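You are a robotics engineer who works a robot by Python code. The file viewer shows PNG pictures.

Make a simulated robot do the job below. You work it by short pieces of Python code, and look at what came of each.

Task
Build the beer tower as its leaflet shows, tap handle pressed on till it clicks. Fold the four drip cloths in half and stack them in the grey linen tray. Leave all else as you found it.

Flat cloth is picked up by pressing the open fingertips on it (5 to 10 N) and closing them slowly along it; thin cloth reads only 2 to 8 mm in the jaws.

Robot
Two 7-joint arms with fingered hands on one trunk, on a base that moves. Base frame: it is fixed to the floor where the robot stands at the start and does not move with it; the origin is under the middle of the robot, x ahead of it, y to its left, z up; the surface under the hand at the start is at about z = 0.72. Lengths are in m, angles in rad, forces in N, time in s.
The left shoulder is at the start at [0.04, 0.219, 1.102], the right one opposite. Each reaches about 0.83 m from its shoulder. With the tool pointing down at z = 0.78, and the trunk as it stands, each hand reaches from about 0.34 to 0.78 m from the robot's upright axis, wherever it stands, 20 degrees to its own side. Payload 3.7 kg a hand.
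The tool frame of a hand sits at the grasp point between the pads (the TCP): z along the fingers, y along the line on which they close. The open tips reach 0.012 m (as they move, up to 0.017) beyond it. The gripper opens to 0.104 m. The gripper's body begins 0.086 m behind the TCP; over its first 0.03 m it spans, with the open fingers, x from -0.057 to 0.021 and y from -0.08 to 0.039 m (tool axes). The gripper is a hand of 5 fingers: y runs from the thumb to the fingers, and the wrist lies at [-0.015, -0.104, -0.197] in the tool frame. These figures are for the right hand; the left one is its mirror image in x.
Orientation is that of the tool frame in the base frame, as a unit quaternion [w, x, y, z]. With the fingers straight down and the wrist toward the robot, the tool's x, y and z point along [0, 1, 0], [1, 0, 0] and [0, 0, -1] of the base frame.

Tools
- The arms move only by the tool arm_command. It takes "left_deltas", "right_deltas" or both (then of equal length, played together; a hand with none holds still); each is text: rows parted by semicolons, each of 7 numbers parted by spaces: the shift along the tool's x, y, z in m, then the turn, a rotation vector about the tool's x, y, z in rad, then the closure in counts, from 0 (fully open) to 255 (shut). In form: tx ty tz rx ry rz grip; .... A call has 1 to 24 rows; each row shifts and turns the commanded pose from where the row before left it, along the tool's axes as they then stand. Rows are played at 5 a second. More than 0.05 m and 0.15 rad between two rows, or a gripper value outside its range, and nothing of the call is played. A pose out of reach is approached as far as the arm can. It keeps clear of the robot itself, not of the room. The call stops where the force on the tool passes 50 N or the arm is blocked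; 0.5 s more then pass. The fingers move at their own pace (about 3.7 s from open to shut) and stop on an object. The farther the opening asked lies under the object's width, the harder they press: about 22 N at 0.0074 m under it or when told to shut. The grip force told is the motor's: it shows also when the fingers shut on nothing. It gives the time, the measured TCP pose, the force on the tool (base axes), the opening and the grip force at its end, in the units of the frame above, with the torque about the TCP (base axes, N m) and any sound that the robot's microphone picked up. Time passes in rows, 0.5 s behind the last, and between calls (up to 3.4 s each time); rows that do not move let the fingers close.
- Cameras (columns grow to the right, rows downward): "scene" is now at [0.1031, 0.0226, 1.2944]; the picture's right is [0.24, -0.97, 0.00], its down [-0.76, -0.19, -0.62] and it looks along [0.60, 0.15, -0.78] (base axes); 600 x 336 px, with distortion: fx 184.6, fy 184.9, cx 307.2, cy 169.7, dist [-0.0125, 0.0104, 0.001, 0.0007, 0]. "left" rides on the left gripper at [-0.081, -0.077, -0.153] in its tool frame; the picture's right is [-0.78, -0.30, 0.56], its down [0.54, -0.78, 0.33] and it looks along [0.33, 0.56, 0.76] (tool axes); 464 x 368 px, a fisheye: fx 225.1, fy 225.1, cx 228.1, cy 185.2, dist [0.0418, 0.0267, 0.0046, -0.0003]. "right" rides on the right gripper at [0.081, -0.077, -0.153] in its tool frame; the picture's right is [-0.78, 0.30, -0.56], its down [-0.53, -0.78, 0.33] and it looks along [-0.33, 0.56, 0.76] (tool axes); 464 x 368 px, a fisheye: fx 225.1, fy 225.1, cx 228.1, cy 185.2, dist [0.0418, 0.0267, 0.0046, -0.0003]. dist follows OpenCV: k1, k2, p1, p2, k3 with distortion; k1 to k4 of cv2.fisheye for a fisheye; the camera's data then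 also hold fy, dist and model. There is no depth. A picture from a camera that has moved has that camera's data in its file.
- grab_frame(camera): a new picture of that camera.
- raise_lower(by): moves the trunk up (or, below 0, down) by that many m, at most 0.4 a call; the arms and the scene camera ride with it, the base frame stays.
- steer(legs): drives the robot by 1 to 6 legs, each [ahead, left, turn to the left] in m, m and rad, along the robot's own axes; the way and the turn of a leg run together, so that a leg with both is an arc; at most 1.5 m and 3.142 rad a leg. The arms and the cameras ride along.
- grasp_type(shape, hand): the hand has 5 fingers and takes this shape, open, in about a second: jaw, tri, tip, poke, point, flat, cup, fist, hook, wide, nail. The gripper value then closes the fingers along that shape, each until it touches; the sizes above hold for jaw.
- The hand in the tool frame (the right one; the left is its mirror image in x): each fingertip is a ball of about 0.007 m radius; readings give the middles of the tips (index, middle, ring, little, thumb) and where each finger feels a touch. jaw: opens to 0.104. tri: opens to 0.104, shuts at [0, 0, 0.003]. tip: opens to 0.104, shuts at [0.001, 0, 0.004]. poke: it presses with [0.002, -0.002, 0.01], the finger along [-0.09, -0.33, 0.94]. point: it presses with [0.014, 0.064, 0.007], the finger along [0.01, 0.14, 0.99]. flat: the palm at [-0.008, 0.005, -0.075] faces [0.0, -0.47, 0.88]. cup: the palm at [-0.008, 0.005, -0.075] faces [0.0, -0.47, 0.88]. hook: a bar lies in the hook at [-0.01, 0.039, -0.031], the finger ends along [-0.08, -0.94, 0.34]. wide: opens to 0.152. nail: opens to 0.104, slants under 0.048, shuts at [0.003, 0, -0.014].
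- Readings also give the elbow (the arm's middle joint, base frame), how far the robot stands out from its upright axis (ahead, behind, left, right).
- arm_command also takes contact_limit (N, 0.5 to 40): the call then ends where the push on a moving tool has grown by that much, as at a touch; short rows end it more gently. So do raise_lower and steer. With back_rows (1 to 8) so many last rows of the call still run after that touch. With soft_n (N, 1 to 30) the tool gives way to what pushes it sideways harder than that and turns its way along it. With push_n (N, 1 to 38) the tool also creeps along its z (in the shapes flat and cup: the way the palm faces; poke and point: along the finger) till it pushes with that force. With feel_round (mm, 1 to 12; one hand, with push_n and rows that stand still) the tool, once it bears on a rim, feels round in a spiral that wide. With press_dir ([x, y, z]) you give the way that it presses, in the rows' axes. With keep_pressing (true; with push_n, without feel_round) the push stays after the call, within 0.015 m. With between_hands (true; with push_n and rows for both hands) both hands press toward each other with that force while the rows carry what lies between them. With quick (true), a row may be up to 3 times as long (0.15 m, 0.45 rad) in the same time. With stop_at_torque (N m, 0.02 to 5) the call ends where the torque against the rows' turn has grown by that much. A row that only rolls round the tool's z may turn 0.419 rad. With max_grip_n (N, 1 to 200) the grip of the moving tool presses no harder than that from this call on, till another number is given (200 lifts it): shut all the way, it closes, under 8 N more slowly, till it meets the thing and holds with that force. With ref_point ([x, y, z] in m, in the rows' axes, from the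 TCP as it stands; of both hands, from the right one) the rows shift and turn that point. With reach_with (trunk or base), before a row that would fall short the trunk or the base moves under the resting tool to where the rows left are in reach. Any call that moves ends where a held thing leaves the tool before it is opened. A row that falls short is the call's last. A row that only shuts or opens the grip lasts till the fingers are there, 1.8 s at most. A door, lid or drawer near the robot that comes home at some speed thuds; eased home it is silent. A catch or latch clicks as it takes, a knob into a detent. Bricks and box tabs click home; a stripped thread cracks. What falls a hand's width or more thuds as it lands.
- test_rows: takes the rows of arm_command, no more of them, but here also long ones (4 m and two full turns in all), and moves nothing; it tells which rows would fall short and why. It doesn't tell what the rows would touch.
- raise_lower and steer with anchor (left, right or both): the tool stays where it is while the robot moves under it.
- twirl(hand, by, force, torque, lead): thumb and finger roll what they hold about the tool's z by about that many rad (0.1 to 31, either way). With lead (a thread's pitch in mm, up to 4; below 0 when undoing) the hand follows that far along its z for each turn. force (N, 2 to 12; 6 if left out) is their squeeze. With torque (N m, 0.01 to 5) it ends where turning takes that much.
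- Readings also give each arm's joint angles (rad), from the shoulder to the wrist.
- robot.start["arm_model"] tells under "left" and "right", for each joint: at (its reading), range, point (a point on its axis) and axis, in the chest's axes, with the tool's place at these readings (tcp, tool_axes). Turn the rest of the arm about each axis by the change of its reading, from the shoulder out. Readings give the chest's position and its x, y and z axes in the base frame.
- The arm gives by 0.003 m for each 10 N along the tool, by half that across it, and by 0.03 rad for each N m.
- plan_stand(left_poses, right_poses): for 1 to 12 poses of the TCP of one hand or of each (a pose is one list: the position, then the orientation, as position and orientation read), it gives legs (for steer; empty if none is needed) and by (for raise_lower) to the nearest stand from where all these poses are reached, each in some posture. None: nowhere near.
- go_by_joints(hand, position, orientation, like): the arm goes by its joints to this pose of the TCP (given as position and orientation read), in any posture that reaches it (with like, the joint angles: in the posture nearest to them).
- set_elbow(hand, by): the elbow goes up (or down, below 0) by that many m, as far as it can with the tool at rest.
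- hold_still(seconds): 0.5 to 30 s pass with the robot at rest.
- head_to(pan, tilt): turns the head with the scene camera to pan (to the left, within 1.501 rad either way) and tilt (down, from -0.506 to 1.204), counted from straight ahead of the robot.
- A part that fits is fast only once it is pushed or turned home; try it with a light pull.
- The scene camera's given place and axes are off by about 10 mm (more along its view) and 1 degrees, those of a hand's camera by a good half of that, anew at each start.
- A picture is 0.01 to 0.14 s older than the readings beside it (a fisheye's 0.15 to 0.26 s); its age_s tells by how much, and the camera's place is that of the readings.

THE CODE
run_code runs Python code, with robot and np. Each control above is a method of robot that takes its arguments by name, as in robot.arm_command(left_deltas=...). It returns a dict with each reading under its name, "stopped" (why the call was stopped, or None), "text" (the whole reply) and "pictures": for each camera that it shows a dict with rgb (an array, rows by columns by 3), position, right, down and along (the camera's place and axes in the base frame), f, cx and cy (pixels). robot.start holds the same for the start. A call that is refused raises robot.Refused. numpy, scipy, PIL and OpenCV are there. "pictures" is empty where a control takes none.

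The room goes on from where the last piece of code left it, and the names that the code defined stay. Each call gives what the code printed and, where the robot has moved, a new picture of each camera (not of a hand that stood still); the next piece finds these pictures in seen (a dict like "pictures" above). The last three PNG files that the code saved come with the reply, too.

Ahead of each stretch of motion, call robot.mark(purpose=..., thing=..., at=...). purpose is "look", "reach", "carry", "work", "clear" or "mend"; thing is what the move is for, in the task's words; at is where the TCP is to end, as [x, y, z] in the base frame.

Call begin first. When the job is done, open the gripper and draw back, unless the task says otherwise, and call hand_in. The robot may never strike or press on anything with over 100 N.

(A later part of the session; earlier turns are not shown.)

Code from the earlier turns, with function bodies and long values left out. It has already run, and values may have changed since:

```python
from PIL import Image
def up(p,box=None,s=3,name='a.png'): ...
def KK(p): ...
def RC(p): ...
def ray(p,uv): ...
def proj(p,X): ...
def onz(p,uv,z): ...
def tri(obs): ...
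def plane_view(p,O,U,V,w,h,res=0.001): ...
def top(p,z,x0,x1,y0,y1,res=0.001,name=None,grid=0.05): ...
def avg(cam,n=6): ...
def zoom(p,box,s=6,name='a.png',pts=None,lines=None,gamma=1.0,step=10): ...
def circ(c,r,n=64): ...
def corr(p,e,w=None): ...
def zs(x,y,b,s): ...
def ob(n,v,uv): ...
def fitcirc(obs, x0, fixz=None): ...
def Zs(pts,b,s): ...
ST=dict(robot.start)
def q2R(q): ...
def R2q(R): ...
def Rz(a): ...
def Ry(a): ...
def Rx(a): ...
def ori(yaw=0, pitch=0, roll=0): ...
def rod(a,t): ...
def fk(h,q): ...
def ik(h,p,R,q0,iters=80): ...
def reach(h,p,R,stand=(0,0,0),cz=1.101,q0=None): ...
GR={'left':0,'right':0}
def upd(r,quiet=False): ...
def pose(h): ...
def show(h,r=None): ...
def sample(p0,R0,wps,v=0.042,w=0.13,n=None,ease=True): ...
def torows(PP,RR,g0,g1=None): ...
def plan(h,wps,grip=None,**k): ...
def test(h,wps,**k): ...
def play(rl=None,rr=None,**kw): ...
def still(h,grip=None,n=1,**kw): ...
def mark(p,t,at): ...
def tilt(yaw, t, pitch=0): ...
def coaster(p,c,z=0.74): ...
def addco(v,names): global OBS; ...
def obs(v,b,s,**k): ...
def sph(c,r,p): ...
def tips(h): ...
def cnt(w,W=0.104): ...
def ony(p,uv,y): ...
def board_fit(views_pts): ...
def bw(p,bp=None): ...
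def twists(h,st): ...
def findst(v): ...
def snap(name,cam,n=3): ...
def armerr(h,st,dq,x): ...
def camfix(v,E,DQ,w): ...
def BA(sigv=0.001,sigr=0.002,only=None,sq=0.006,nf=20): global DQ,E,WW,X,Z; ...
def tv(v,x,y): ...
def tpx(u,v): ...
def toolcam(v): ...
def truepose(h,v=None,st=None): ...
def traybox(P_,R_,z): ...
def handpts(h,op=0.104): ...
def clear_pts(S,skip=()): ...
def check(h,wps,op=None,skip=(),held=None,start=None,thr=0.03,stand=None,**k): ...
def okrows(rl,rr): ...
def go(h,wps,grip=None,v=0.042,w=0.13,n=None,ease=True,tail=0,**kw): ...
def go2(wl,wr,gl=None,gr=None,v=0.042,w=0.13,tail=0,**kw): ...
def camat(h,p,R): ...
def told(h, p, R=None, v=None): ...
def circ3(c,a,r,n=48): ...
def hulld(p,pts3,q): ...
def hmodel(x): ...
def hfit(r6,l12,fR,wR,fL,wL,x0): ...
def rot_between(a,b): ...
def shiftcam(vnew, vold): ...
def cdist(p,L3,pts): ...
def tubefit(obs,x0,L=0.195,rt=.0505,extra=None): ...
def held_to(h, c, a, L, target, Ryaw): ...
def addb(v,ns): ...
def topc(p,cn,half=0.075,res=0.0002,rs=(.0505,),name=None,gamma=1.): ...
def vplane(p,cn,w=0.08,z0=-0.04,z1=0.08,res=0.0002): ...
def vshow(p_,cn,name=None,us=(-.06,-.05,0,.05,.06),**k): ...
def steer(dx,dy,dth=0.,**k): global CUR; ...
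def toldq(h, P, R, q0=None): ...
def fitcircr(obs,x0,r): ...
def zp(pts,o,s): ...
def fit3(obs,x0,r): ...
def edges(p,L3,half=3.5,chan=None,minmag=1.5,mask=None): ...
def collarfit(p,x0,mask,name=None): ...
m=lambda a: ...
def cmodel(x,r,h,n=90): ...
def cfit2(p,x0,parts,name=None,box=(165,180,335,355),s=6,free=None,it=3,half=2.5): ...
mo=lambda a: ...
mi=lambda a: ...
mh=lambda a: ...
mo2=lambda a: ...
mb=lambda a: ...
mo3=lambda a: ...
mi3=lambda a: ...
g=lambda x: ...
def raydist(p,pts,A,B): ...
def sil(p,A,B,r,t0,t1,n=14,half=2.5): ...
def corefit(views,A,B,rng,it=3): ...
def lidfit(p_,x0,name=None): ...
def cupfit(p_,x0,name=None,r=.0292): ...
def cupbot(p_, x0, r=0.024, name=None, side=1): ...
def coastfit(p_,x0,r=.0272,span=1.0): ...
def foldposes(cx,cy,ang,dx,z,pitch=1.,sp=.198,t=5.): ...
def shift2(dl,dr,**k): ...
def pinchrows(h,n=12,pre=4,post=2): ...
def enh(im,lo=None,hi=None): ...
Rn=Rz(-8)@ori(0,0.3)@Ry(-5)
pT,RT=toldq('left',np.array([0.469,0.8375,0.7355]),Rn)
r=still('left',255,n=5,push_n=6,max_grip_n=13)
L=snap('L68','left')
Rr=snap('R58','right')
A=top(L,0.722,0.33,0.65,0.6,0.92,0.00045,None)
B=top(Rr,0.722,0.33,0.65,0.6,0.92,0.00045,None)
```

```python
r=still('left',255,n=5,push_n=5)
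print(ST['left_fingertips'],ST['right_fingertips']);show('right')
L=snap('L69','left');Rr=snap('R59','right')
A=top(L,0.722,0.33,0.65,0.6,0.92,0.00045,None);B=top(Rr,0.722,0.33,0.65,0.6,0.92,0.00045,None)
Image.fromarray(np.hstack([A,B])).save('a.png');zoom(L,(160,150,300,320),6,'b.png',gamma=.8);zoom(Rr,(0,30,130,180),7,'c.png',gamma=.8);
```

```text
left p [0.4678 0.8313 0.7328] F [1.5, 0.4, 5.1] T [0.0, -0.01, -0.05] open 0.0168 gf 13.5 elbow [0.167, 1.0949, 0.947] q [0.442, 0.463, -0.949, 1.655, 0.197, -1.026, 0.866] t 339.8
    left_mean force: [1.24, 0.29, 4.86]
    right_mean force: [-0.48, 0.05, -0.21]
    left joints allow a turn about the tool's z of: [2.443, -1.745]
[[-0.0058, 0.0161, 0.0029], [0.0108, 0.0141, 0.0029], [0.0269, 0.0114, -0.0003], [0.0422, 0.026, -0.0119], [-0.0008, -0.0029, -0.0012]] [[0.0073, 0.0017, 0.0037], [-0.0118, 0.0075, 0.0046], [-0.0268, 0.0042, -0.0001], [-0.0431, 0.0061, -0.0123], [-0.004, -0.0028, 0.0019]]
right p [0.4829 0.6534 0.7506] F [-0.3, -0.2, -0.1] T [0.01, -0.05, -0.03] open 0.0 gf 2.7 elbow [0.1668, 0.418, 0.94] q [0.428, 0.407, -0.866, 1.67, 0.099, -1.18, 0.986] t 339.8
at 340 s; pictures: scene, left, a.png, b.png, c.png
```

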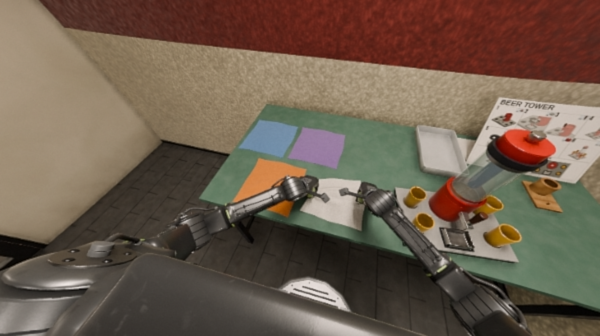

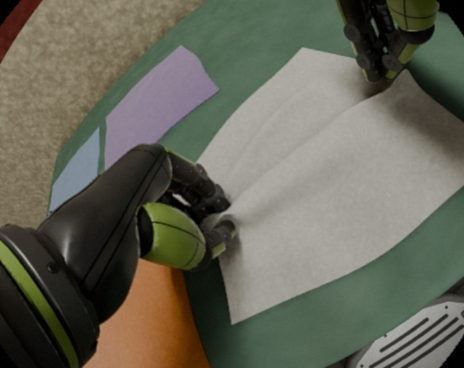

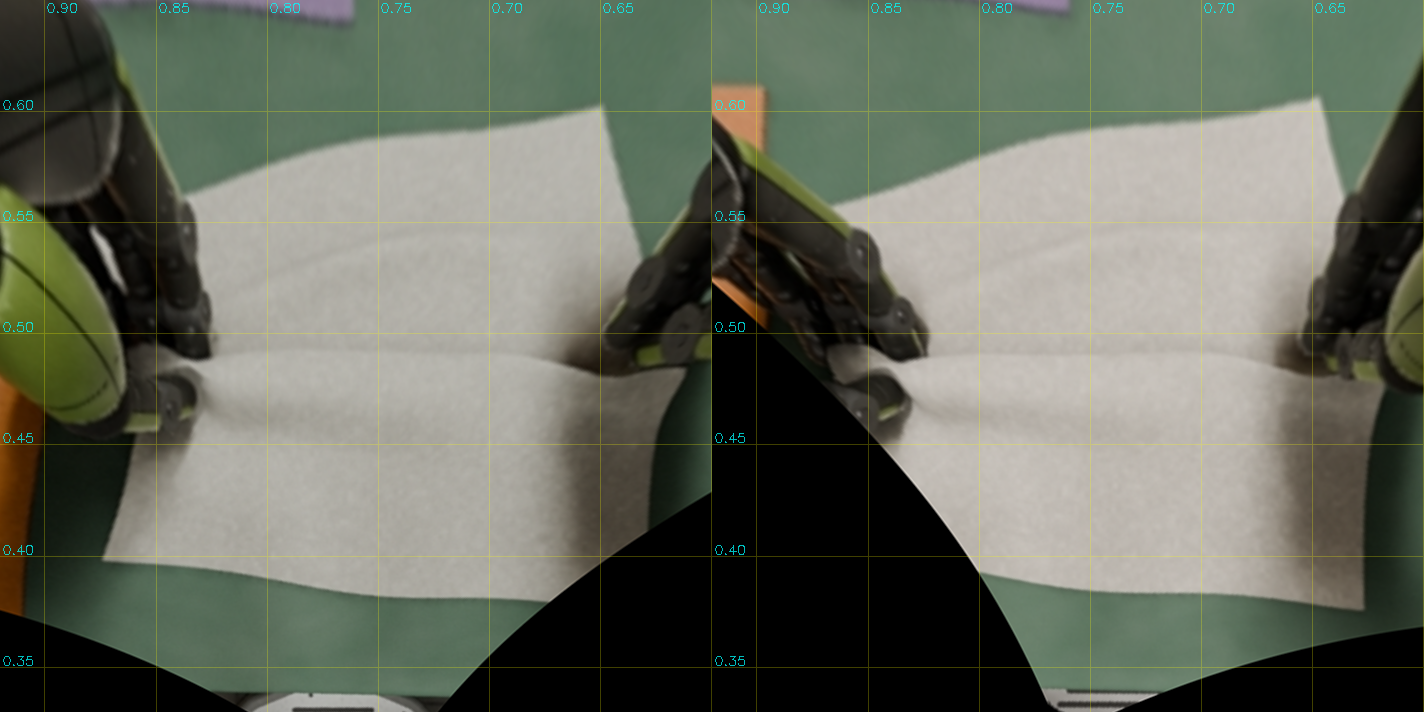

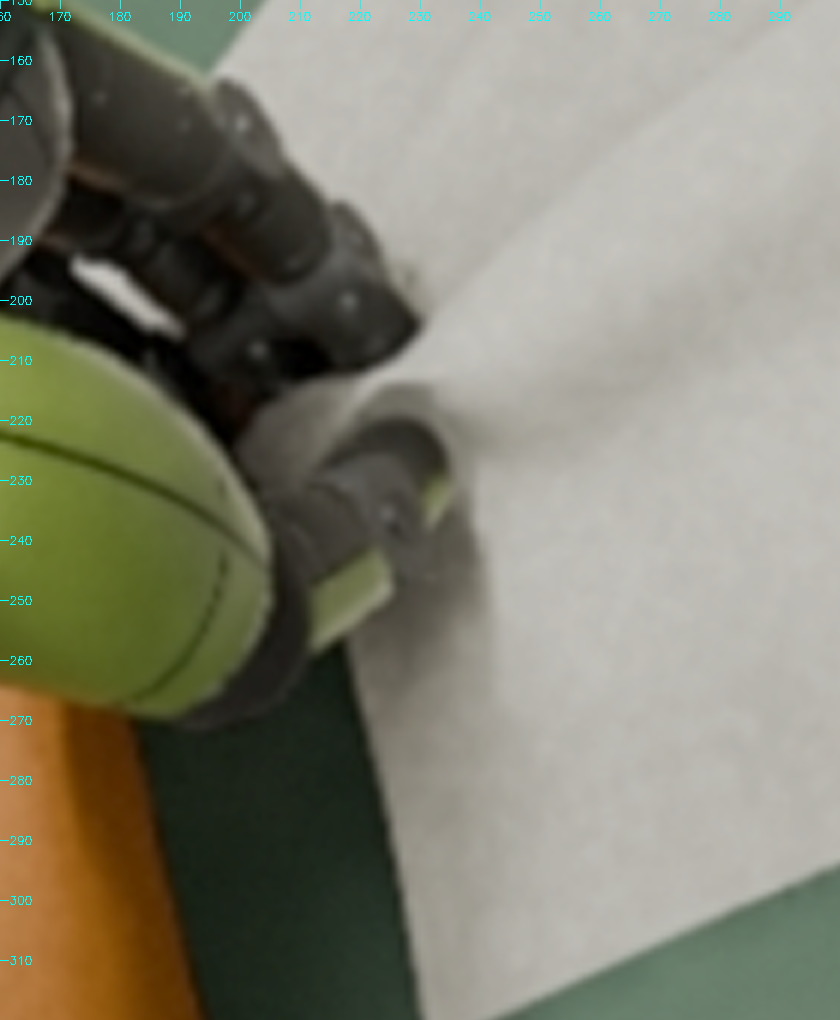

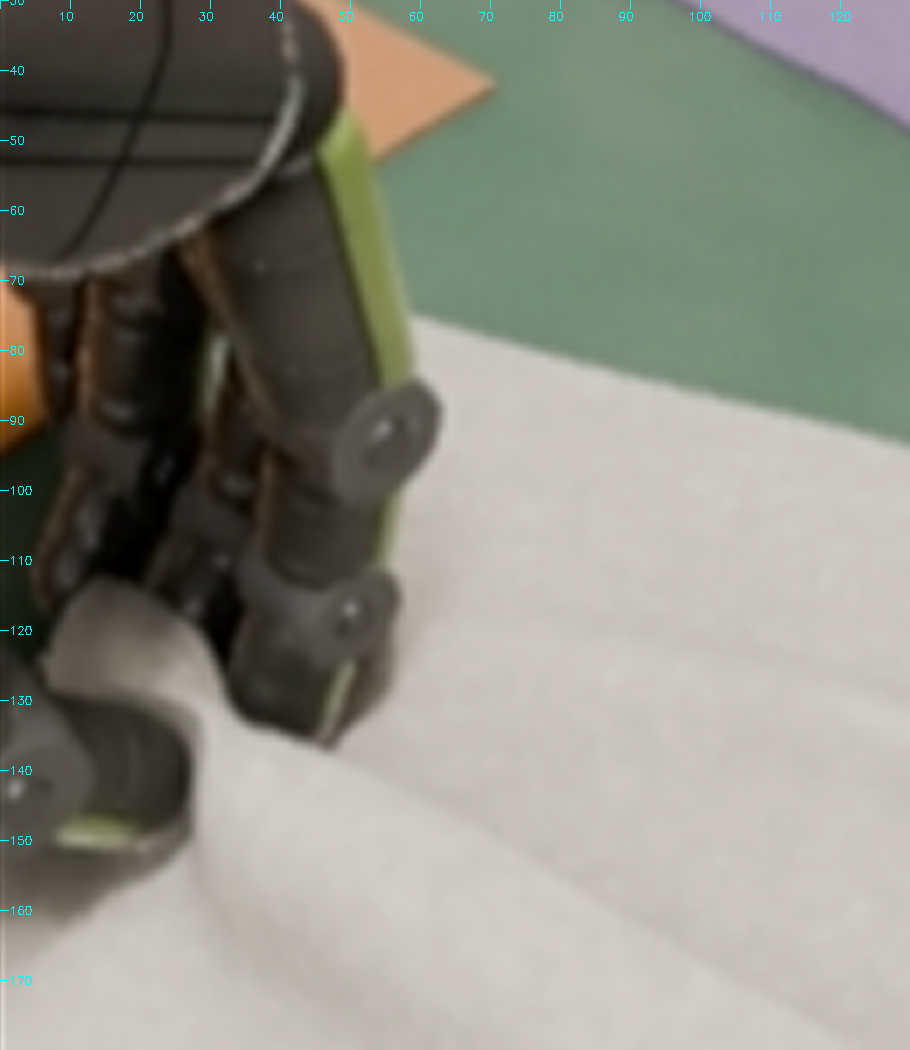

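```python
p,R=pose('right')
Rn=Rz(9)@ori(0,1.0)@Ry(5);pT,RT=toldq('right',np.array([0.490,0.658,0.7345]),Rn)
print(camat('right',pT,RT)['position'],L['position'],np.linalg.norm(camat('right',pT,RT)['position']-L['position']))
mark('mend','white drip cloth',pT.round(4).tolist())
r=go('right',[(pT+[0,0,0.032],RT)],v=0.015)
upd(robot.grasp_type(shape='jaw',hand='right'));GR['right']=0
r=go('right',[(pT,RT)],v=0.015)
r=still('right',0,n=4,push_n=7,max_grip_n=13)
print(ST['right_fingertips'])
L=snap('L70','left');Rr=snap('R60','right')
A=top(L,0.722,0.33,0.65,0.6,0.92,0.00045,None);B=top(Rr,0.722,0.33,0.65,0.6,0.92,0.00045,None)
Image.fromarray(np.hstack([A,B])).save('a.png');show('left')
```

```text
[0.4034 0.708  0.895 ] [0.3815 0.7776 0.8898] 0.0731491907443965
right p [0.4906 0.6595 0.7667] F [-0.1, -0.1, 0.2] T [0.02, -0.01, -0.01] open 0.0 gf 3.6 elbow [0.1809, 0.402, 0.9549] q [0.496, 0.463, -0.888, 1.672, 0.286, -1.084, 0.785] t 341.1
    right joints allow a turn about the tool's z of: [2.618, -2.443]
right p [0.4904 0.6598 0.7343] F [-0.1, 0.1, 0.1] T [0.0, -0.02, -0.03] open 0.0983 gf 0.0 elbow [0.1739, 0.41, 0.9481] q [0.464, 0.436, -0.899, 1.581, 0.25, -0.993, 0.784] t 343.4
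    right joints allow a turn about the tool's z of: [2.443, -2.094]
right p [0.4911 0.6601 0.7322] F [-1.8, -2.3, 7.7] T [-0.04, -0.25, -0.1] open 0.0983 gf 0.1 elbow [0.173, 0.4109, 0.9461] q [0.461, 0.431, -0.899, 1.571, 0.236, -0.981, 0.789] t 344.6
    left_mean force: [2.72, 0.37, 6.37]
    right_mean force: [-0.6, -1.19, 4.46]
    right joints allow a turn about the tool's z of: [2.269, -2.094]
[[0.0057, 0.0581, 0.0026], [-0.0125, 0.0582, 0.0036], [-0.0285, 0.0587, 0.0002], [-0.0424, 0.0541, -0.0171], [0.0006, -0.0603, 0.0014]]
left p [0.4684 0.8311 0.734 ] F [2.8, 0.4, 6.4] T [0.05, -0.06, -0.05] open 0.011 gf 13.2 elbow [0.167, 1.0949, 0.947] q [0.443, 0.463, -0.948, 1.655, 0.197, -1.025, 0.864] t 344.6
at 345 s; pictures: scene, right, left, a.png
```

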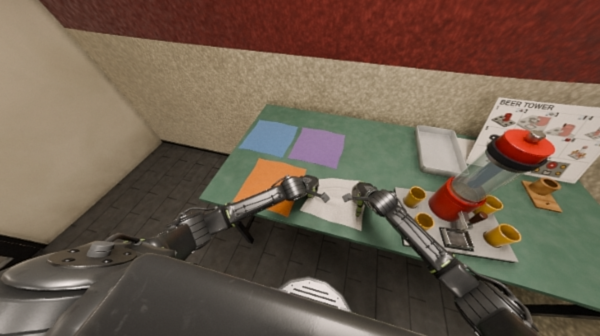

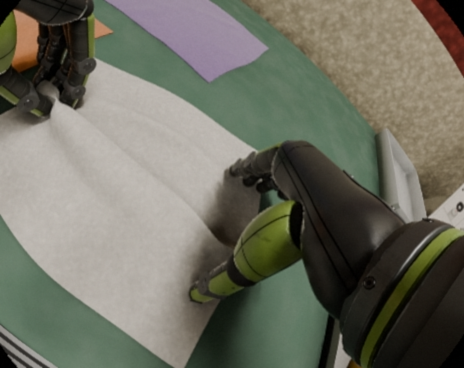

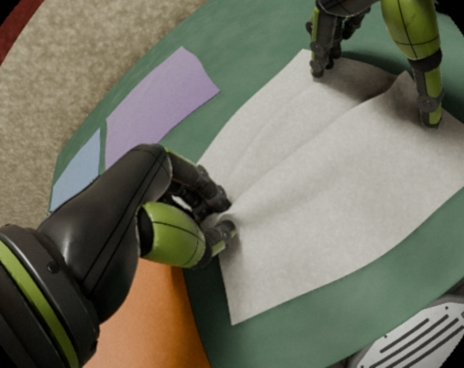

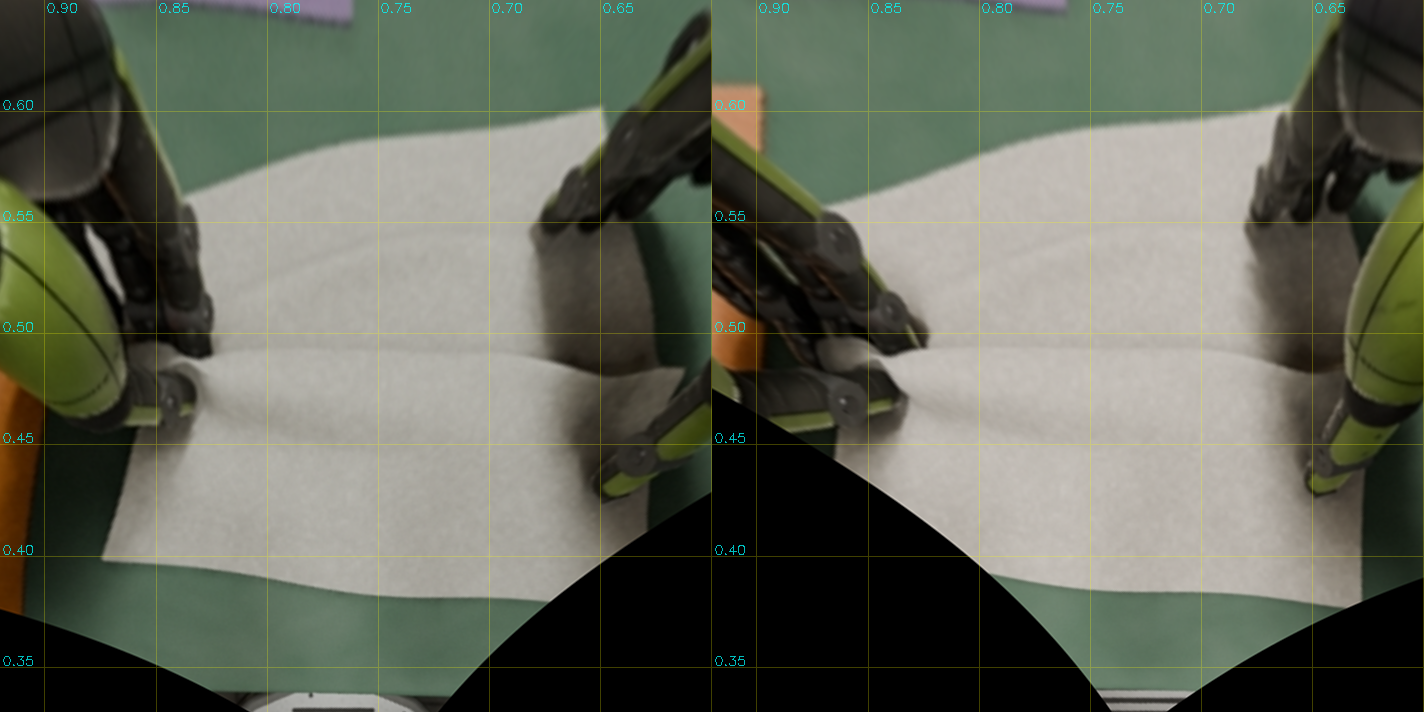

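```python
print(GR, pose('left'), pose('right'))
```

```text
{'left': 255, 'right': 0} (array([0.4684, 0.8311, 0.734 ]), array([[ 0.1541,  0.988 ,  0.0058],
       [ 0.9842, -0.1529, -0.0897],
       [-0.0877,  0.0195, -0.996 ]])) (array([0.4911, 0.6601, 0.7322]), array([[-0.1543,  0.988 ,  0.011 ],
       [ 0.9836,  0.1526,  0.0957],
       [ 0.0929,  0.0256, -0.9953]]))
at 345 s; pictures: none, as the robot has not moved
```

```python
mark('reach','white drip cloth',pose('right')[0])
r=still('right',255,n=5,push_n=6,max_grip_n=13)
print(r.get('stopped'))
r=still('right',255,n=5,push_n=5)
show('left')
```

```text
right p [0.4917 0.6607 0.733 ] F [1.3, 0.6, 3.3] T [0.05, -0.05, -0.01] open 0.0325 gf 13.4 elbow [0.1751, 0.4109, 0.947] q [0.464, 0.433, -0.897, 1.573, 0.248, -0.986, 0.782] t 348.9
    left_mean force: [2.36, 0.76, 6.64]
    right_mean force: [-2.77, -0.58, 6.98]
    right joints allow a turn about the tool's z of: [2.269, -2.094]
None
right p [0.4897 0.6618 0.7344] F [-3.0, 1.6, 5.0] T [-0.01, 0.06, -0.05] open 0.0115 gf 13.2 elbow [0.1739, 0.4109, 0.947] q [0.463, 0.433, -0.897, 1.58, 0.25, -0.991, 0.784] t 350.4
    left_mean force: [2.53, 0.41, 6.62]
    right_mean force: [-2.78, 1.33, 5.68]
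    right joints allow a turn about the tool's z of: [2.269, -2.094]
left p [0.4685 0.8311 0.7341] F [2.2, 0.5, 6.6] T [0.0, -0.05, -0.06] open 0.011 gf 12.8 elbow [0.167, 1.0949, 0.947] q [0.443, 0.461, -0.948, 1.655, 0.199, -1.025, 0.864] t 350.4
at 350 s; pictures: scene, right
```

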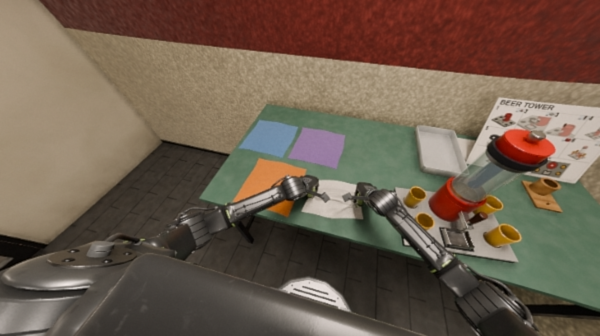

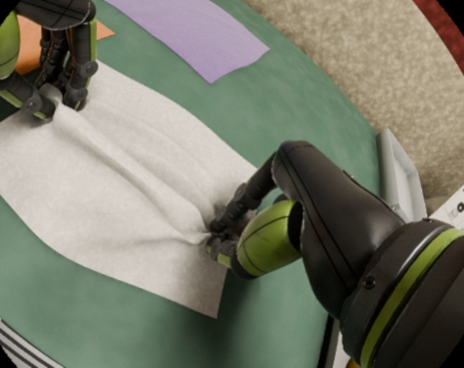

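```python
pl,Rl=pose('left');pr,Rr=pose('right')
mark('work','white drip cloth',(pl+pr)/2+[0.06,0,0.115])
r=go2([(pl+[0.005,0.001,0.03],None),(pl+[0.06,0.003,0.115],None)],[(pr+[0.0,-0.001,0.03],None),(pr+[0.045,-0.003,0.115],None)],v=0.022,tail=1)
robot.hold_still(seconds=0.5) if False else None
L=snap('L71','left');R_=snap('R61','right');S=snap('S44','scene')
Image.fromarray(np.hstack([L['rgb'],R_['rgb']]).astype(np.uint8)).resize((1392,552)).save('a.png')
zoom(S,(250,130,420,260),6,'b.png')
```

```text
left p [0.5274 0.8343 0.8455] F [0.2, -0.7, 0.5] T [0.02, 0.07, -0.03] open 0.0097 gf 12.7 elbow [0.224, 1.0901, 0.983] q [0.668, 0.443, -0.853, 1.698, 0.422, -1.253, 0.744] t 352.7
right p [0.5356 0.6581 0.847 ] F [0.0, 0.6, -0.3] T [0.02, -0.03, -0.03] open 0.0118 gf 12.5 elbow [0.2239, 0.4109, 0.981] q [0.663, 0.429, -0.815, 1.67, 0.431, -1.246, 0.693] t 352.7
    left joints allow a turn about the tool's z of: [2.269, -1.396]
    right joints allow a turn about the tool's z of: [1.745, -2.094]
at 354 s; pictures: scene, right, left, a.png, b.png
```

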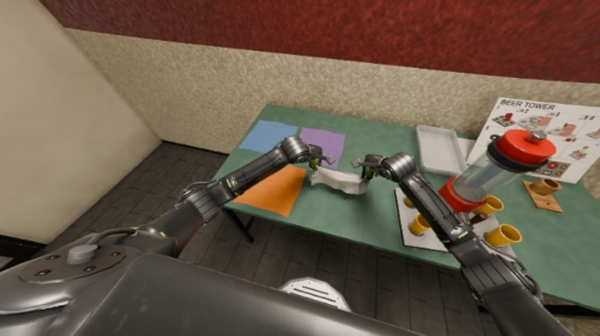

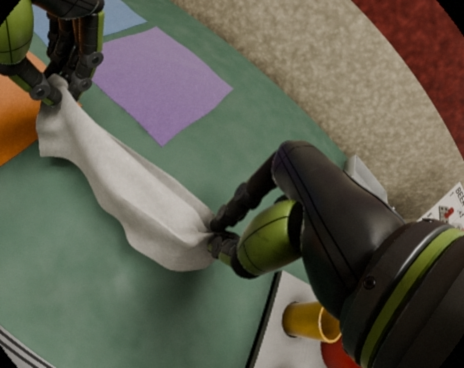

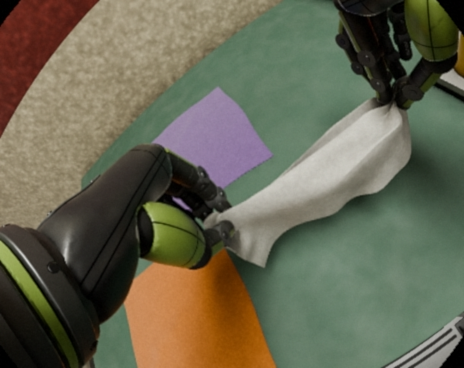

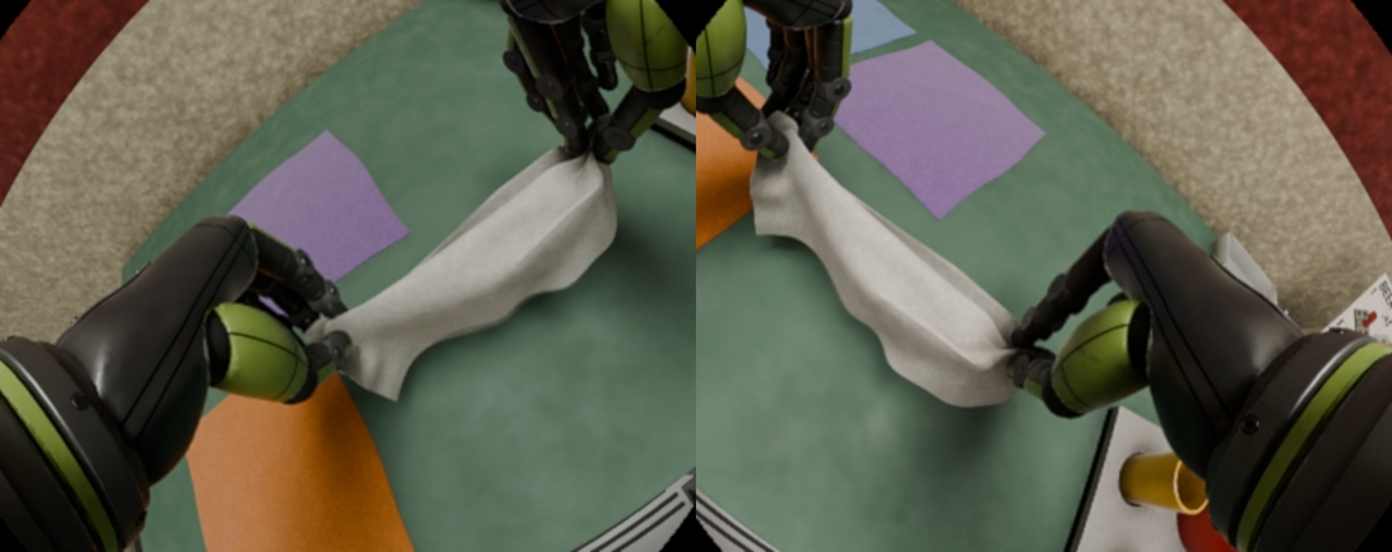

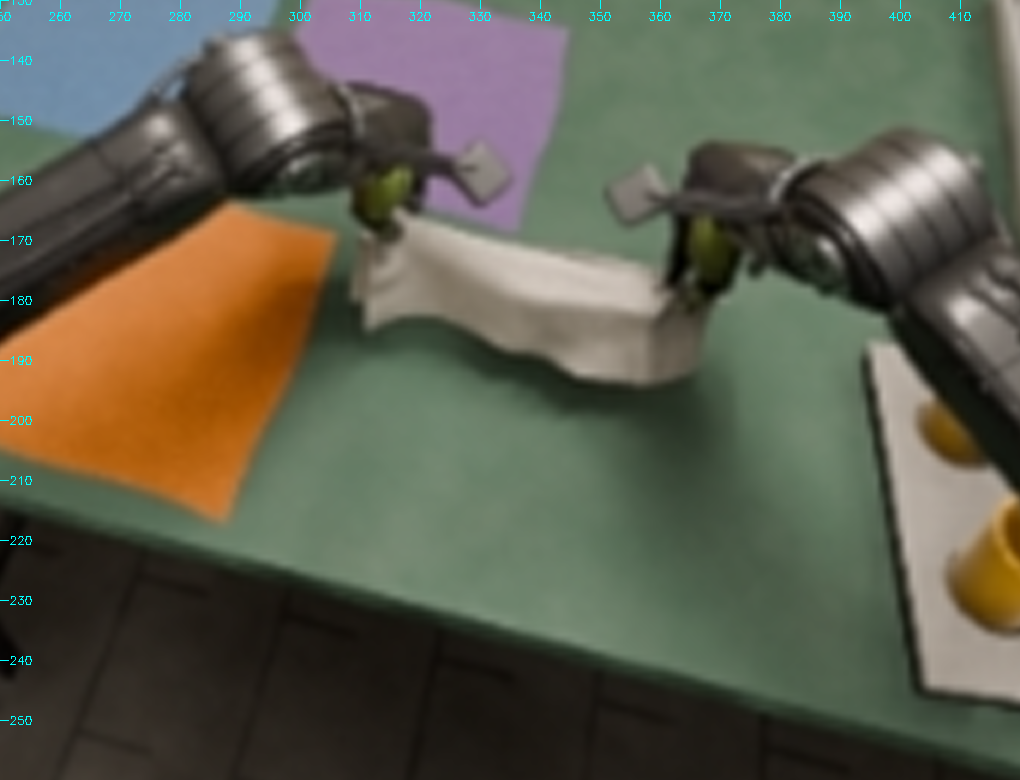

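```python
zoom(L,(190,70,430,290),4,'a.png',gamma=0.8)
zoom(R_,(20,60,260,290),4,'b.png',gamma=0.8)
```

```text
at 354 s; pictures: a.png, b.png
```

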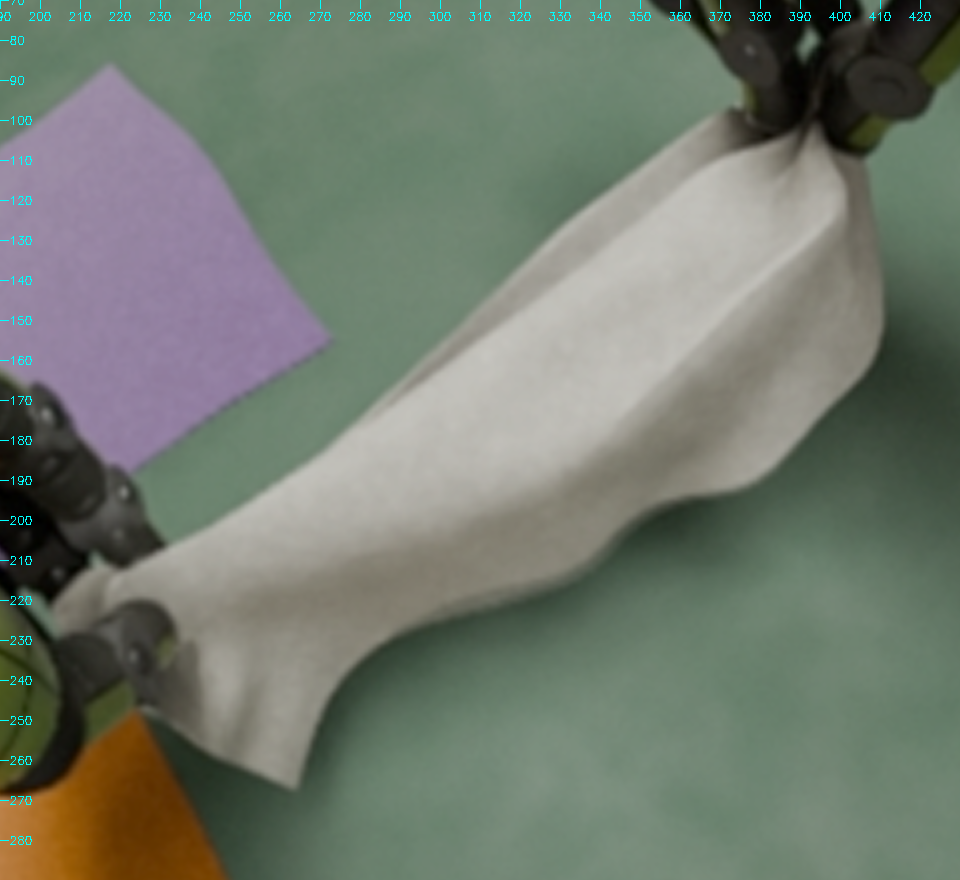

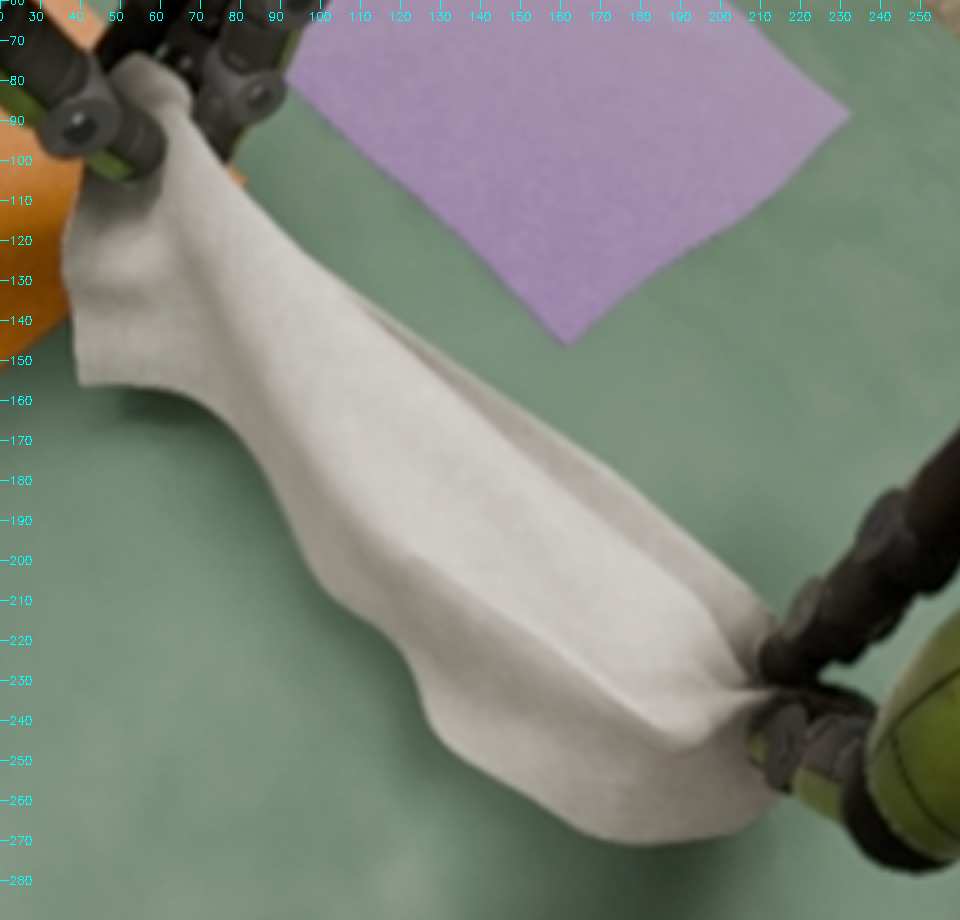

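```python
for a,b in [((264.3,267),(39.8,156)),((290,229),(70,160)),((335,213),(101,207)),((378,192),(131,245)),((408,162),(170,269))]:
    print(tri([(L,a),(R_,b)]))
print(tri([(L,(264.3,267)),(S,(311,184.5))]))
print(truepose('left','L71')[0],truepose('right','R61')[0])
```

```text
(array([0.5029, 0.8499, 0.7614]), [0.0004, 0.0004])
(array([0.5077, 0.7985, 0.8086]), [0.0015, 0.0015])
(array([0.503 , 0.7542, 0.7731]), [0.0009, 0.0009])
(array([0.4915, 0.7061, 0.7728]), [0.0009, 0.0009])
(array([0.4941, 0.6596, 0.7744]), [0.0014, 0.0014])
(array([0.5018, 0.8493, 0.7644]), [0.0003, 0.0003])
[0.5288 0.8394 0.8446] [0.5351 0.6563 0.8469]
at 354 s; pictures: none, as the robot has not moved
```

```python
RL0=pose('left')[1];RR0=pose('right')[1]
def wpL(x,y,z,p): return (np.array([x,y,z]),Ry(-p)@RL0)
def wpR(x,y,z,p): return (np.array([x,y,z]),Ry(-p)@RR0)
wl=[wpL(0.562,0.836,0.82,0),wpL(0.555,0.837,0.797,2),wpL(0.51,0.838,0.79,10),wpL(0.455,0.838,0.768,19),wpL(0.405,0.838,0.747,24)]
wr=[wpR(0.562,0.656,0.82,0),wpR(0.555,0.654,0.797,2),wpR(0.51,0.653,0.79,10),wpR(0.455,0.653,0.768,19),wpR(0.405,0.653,0.746,24)]
check('left',wl);check('right',wr)
for w1,w2 in zip(wl,wr): print(np.linalg.norm(camat('left',*w1)['position']-camat('right',*w2)['position']).round(3))
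mark('work','white drip cloth',[0.405,0.745,0.747])
r=go2(wl,wr,v=0.018,tail=1)
L=snap('L72','left');R_=snap('R62','right');S=snap('S45','scene')
Image.fromarray(np.hstack([L['rgb'],R_['rgb']]).astype(np.uint8)).resize((1392,552)).save('a.png')
```

```text
left n 12 ik err 0.0 q [ 0.03  0.54 -0.89  1.9  -0.6  -0.81  1.2 ] elbow [0.055 1.116 0.925] {'hand-table': (0.008, 12)}
right n 12 ik err 0.0 q [-0.    0.53 -0.84  1.9  -0.59 -0.78  1.16] elbow [0.046 0.382 0.923] {'hand-table': (0.009, 12)}
0.076
0.079
0.081
0.081
0.081
left p [0.404  0.8369 0.7468] F [-0.3, -2.2, 0.1] T [-0.07, 0.03, -0.15] open 0.0097 gf 13.1 elbow [0.051, 1.113, 0.923] q [0.024, 0.524, -0.88, 1.899, -0.593, -0.812, 1.176] t 357.4
right p [0.404  0.6542 0.7463] F [0.3, 3.2, 0.4] T [0.01, -0.02, -0.1] open 0.0115 gf 12.8 elbow [0.0379, 0.387, 0.9211] q [-0.024, 0.511, -0.808, 1.902, -0.569, -0.759, 1.115] t 357.4
    left joints allow a turn about the tool's z of: [1.92, -1.222]
    right joints allow a turn about the tool's z of: [1.222, -1.92]
at 357 s; pictures: scene, right, left, a.png
```

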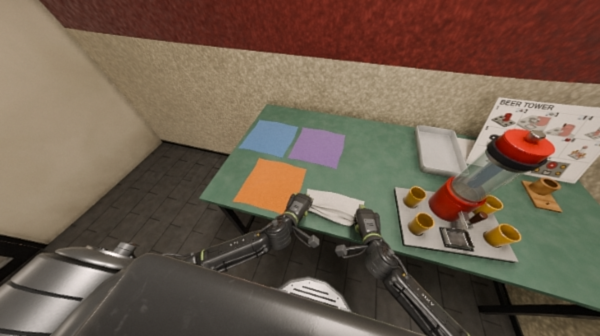

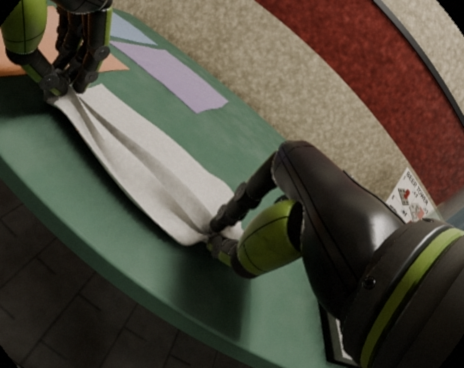

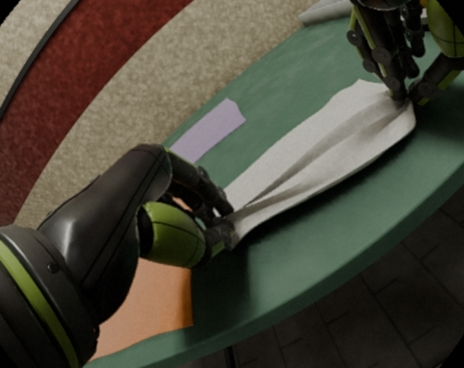

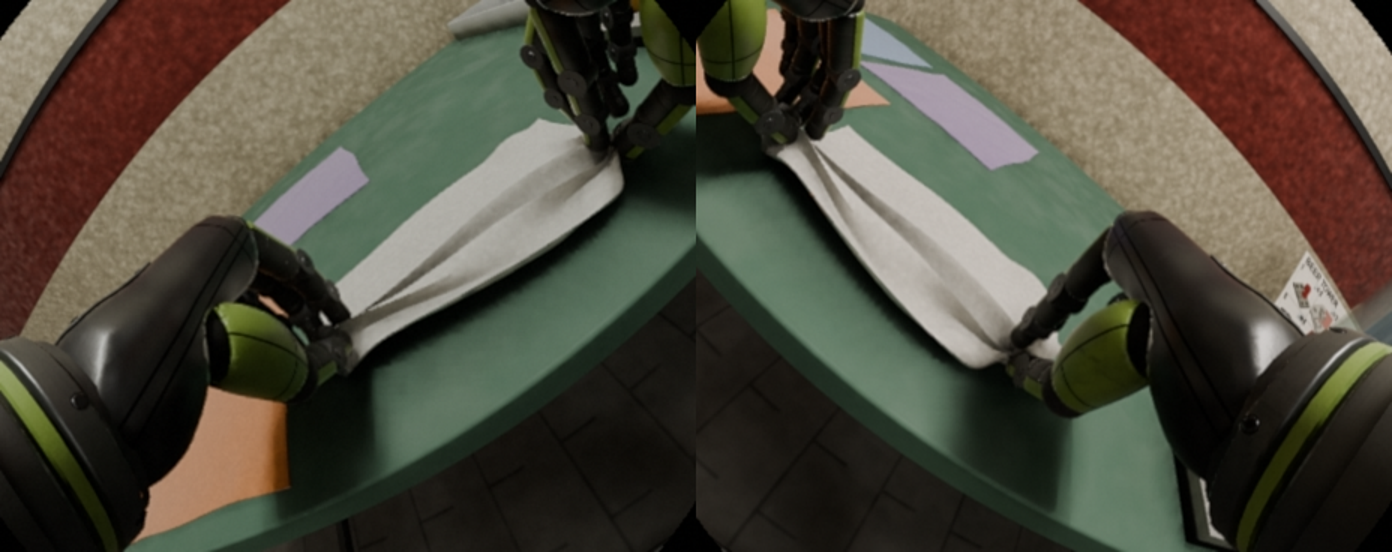

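```python
a=top(L,0.724,0.33,0.65,0.6,0.92,0.0006);b=top(R_,0.724,0.33,0.65,0.6,0.92,0.0006);c=top(S,0.724,0.33,0.65,0.6,0.92,0.0006)
Image.fromarray(np.hstack([a,b,c])).save('a.png')
zoom(L,(200,60,430,270),4,'b.png',gamma=0.9)
zoom(R_,(30,60,260,270),4,'c.png',gamma=0.9)
```

```text
at 357 s; pictures: a.png, b.png, c.png
```

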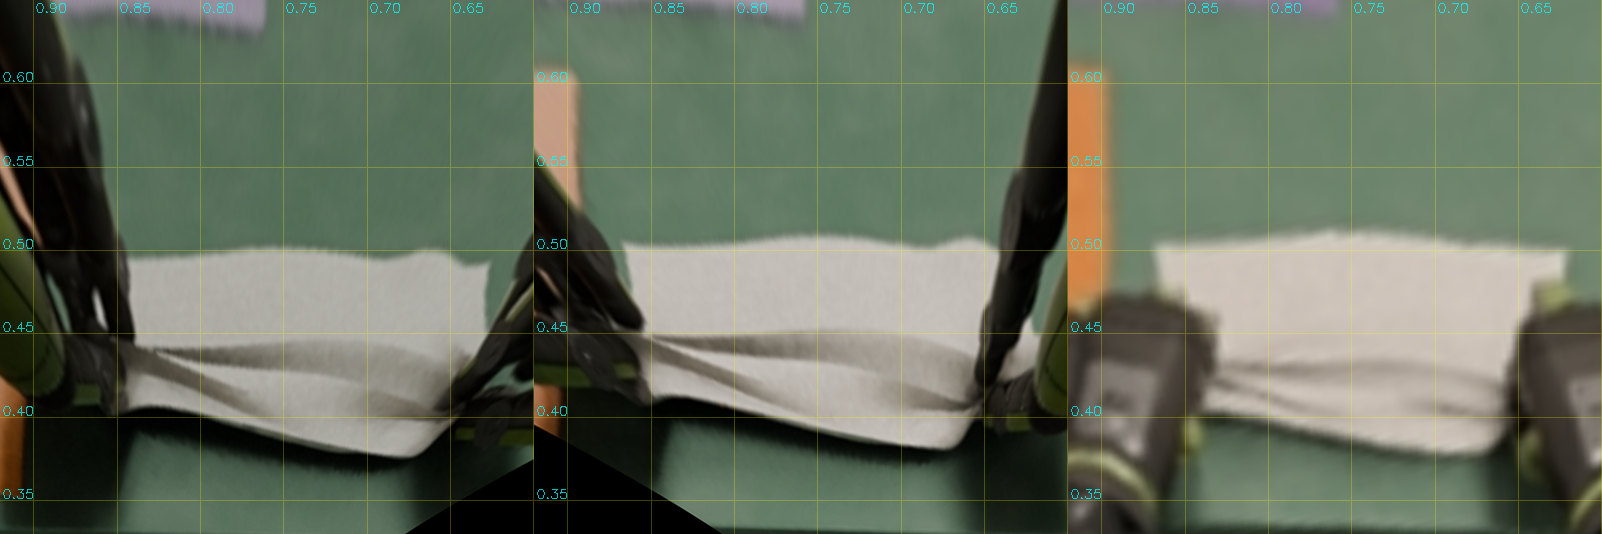

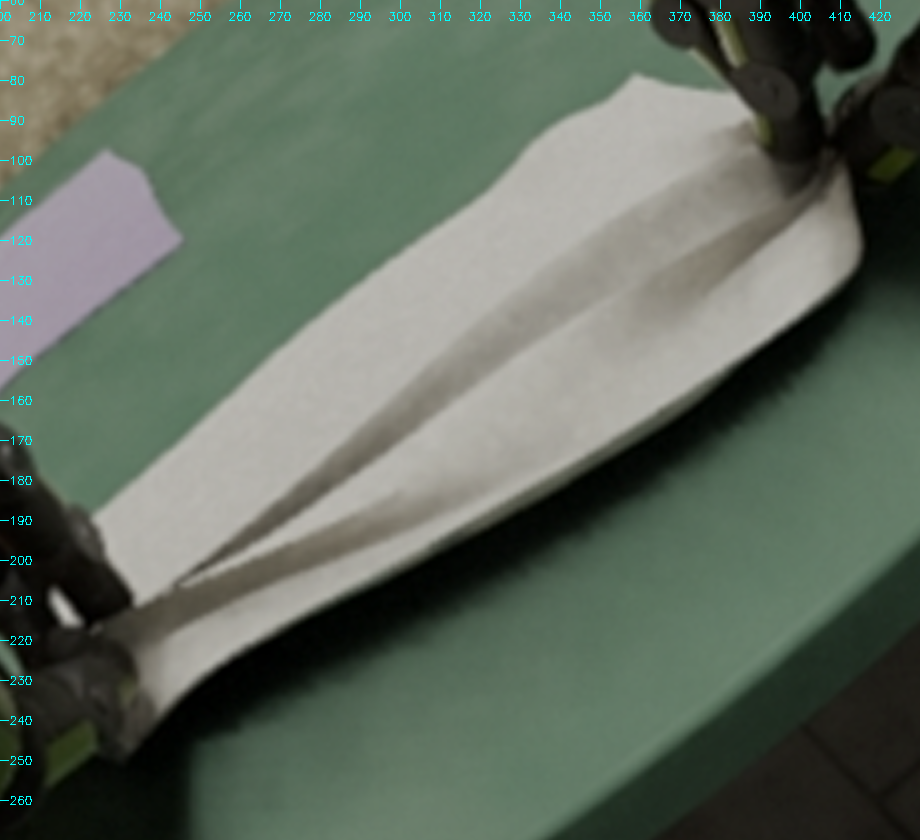

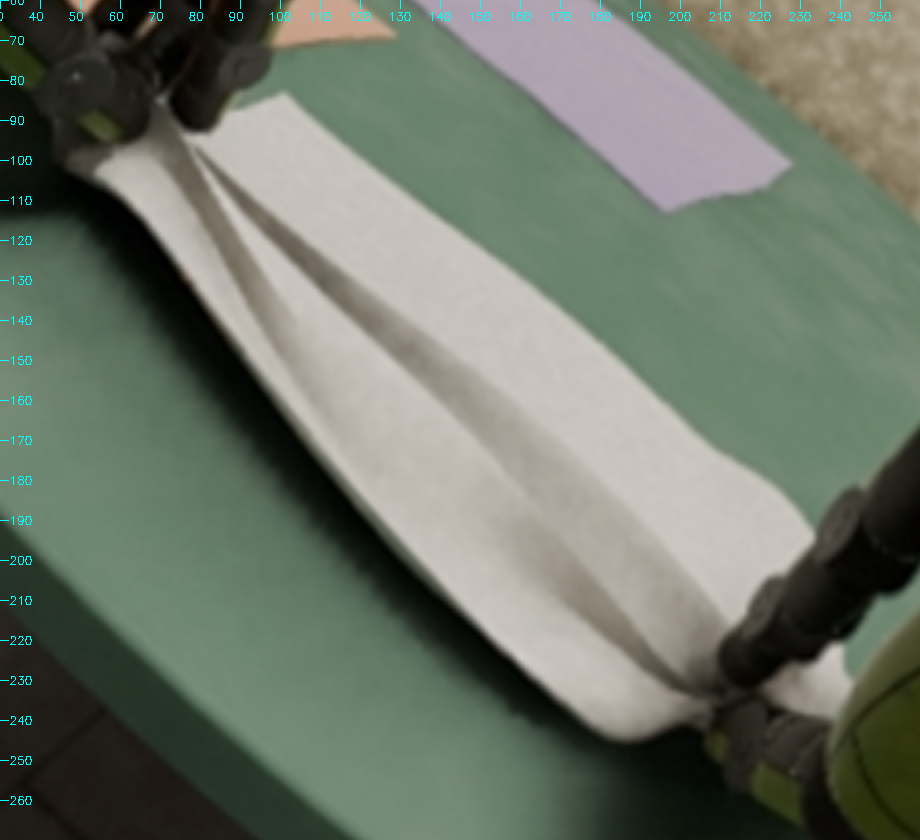

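```python
pl,Rl=pose('left');pr,Rr=pose('right')
mark('clear','white drip cloth',(pl+pr)/2+[-0.03,0,0.07])
g=cnt(0.04);print(g)
r=go2([(pl+[0,-0.001,0.003],None)],[(pr+[0,0.001,0.003],None)],gl=g,gr=g,tail=4)
L=snap('L73','left');R_=snap('R63','right')
Image.fromarray(np.hstack([L['rgb'],R_['rgb']]).astype(np.uint8)).resize((1392,552)).save('a.png')
```

```text
157
left p [0.4047 0.837  0.75  ] F [-0.3, 1.0, 0.5] T [-0.07, 0.03, -0.12] open 0.039 gf 0.1 elbow [0.0521, 1.113, 0.9232] q [0.026, 0.524, -0.88, 1.909, -0.586, -0.822, 1.168] t 359.2
right p [0.4054 0.6541 0.7494] F [-0.3, -0.1, -0.4] T [-0.01, -0.07, -0.04] open 0.0398 gf 0.1 elbow [0.04, 0.3872, 0.921] q [-0.019, 0.511, -0.808, 1.911, -0.559, -0.771, 1.105] t 359.2
    left_mean force: [0.07, 1.02, 0.6]
    right_mean force: [-0.23, 0.05, -0.11]
    left joints allow a turn about the tool's z of: [1.92, -1.222]
    right joints allow a turn about the tool's z of: [1.222, -1.745]
at 359 s; pictures: scene, right, left, a.png
```

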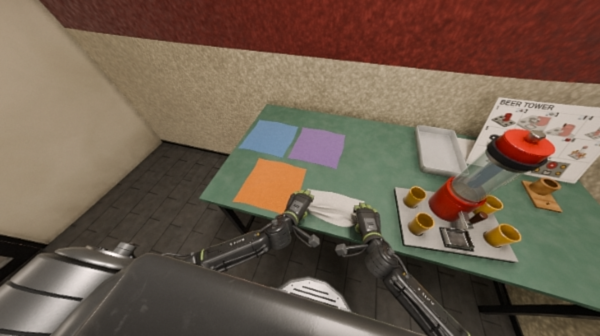

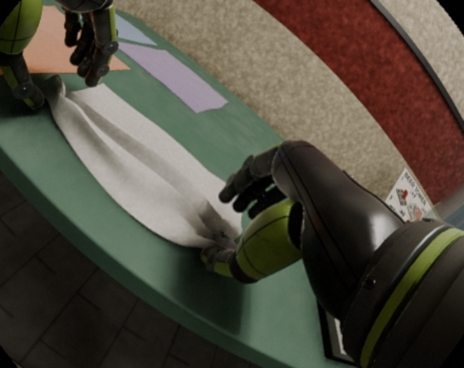

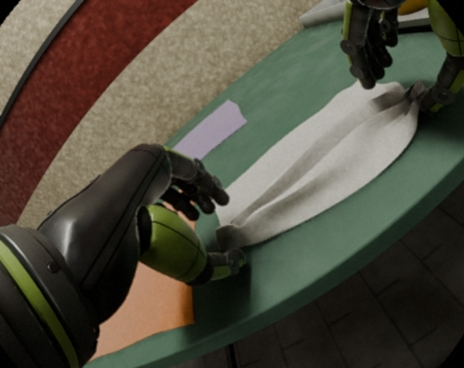

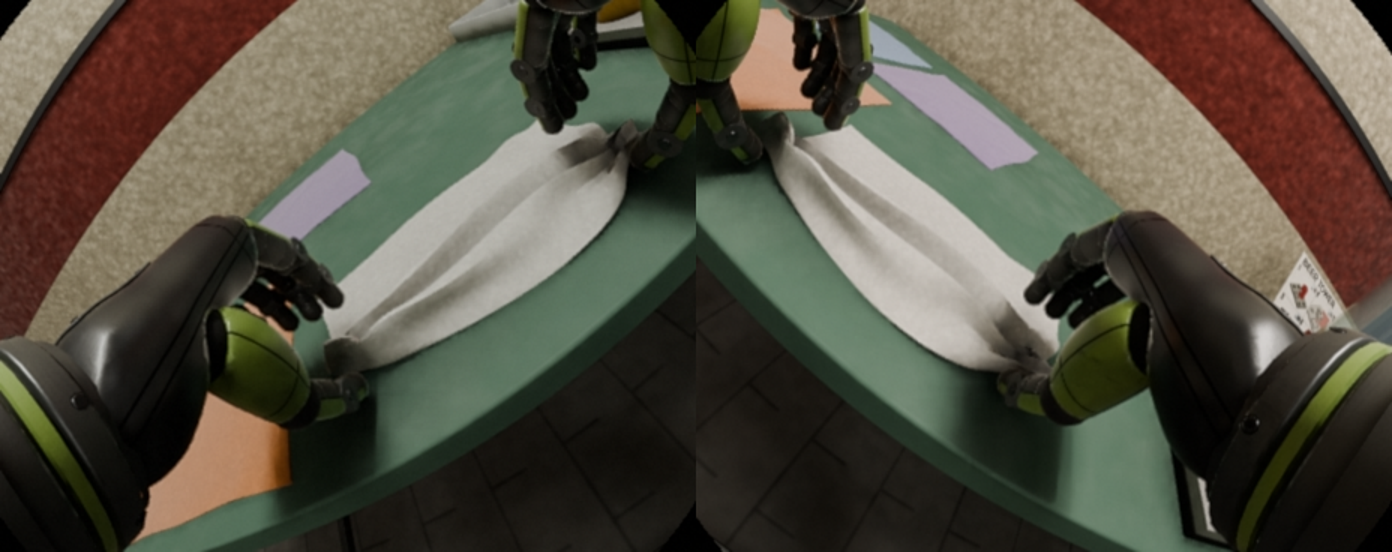

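```python
pl,Rl=pose('left');pr,Rr=pose('right')
wl=[(pl+[-0.012,0.002,0.006],None),(pl+[-0.01,0.015,0.05],None),wpL(0.42,0.87,0.85,10)]
wr=[(pr+[-0.012,-0.002,0.006],None),(pr+[-0.012,-0.012,0.05],None),wpR(0.39,0.61,0.85,18)]
mark('clear','white drip cloth',wl[-1][0])
r=go2(wl,wr,v=0.03,tail=1)
L=snap('L74','left');R_=snap('R64','right');S=snap('S46','scene')
a=top(L,0.724,0.33,0.65,0.6,0.92,0.0006);b=top(R_,0.724,0.33,0.65,0.6,0.92,0.0006);c=top(S,0.724,0.33,0.65,0.6,0.92,0.0006)
Image.fromarray(np.hstack([a,b,c])).save('a.png')
```

```text
left p [0.4205 0.8703 0.8496] F [0.2, 0.4, 0.5] T [-0.01, 0.06, -0.05] open 0.039 gf 0.0 elbow [0.121, 1.155, 0.9641] q [0.302, 0.675, -0.798, 2.185, 0.12, -1.218, 0.901] t 361.3
right p [0.3892 0.6098 0.8492] F [-0.2, 0.0, -0.2] T [-0.01, -0.05, -0.04] open 0.0398 gf 0.0 elbow [0.0621, 0.3231, 0.966] q [0.066, 0.75, -0.738, 2.299, -0.136, -1.072, 0.956] t 361.3
    left joints allow a turn about the tool's z of: [4.363, -1.396]
    right joints allow a turn about the tool's z of: [1.571, -5.236]
at 361 s; pictures: scene, right, left, a.png
```

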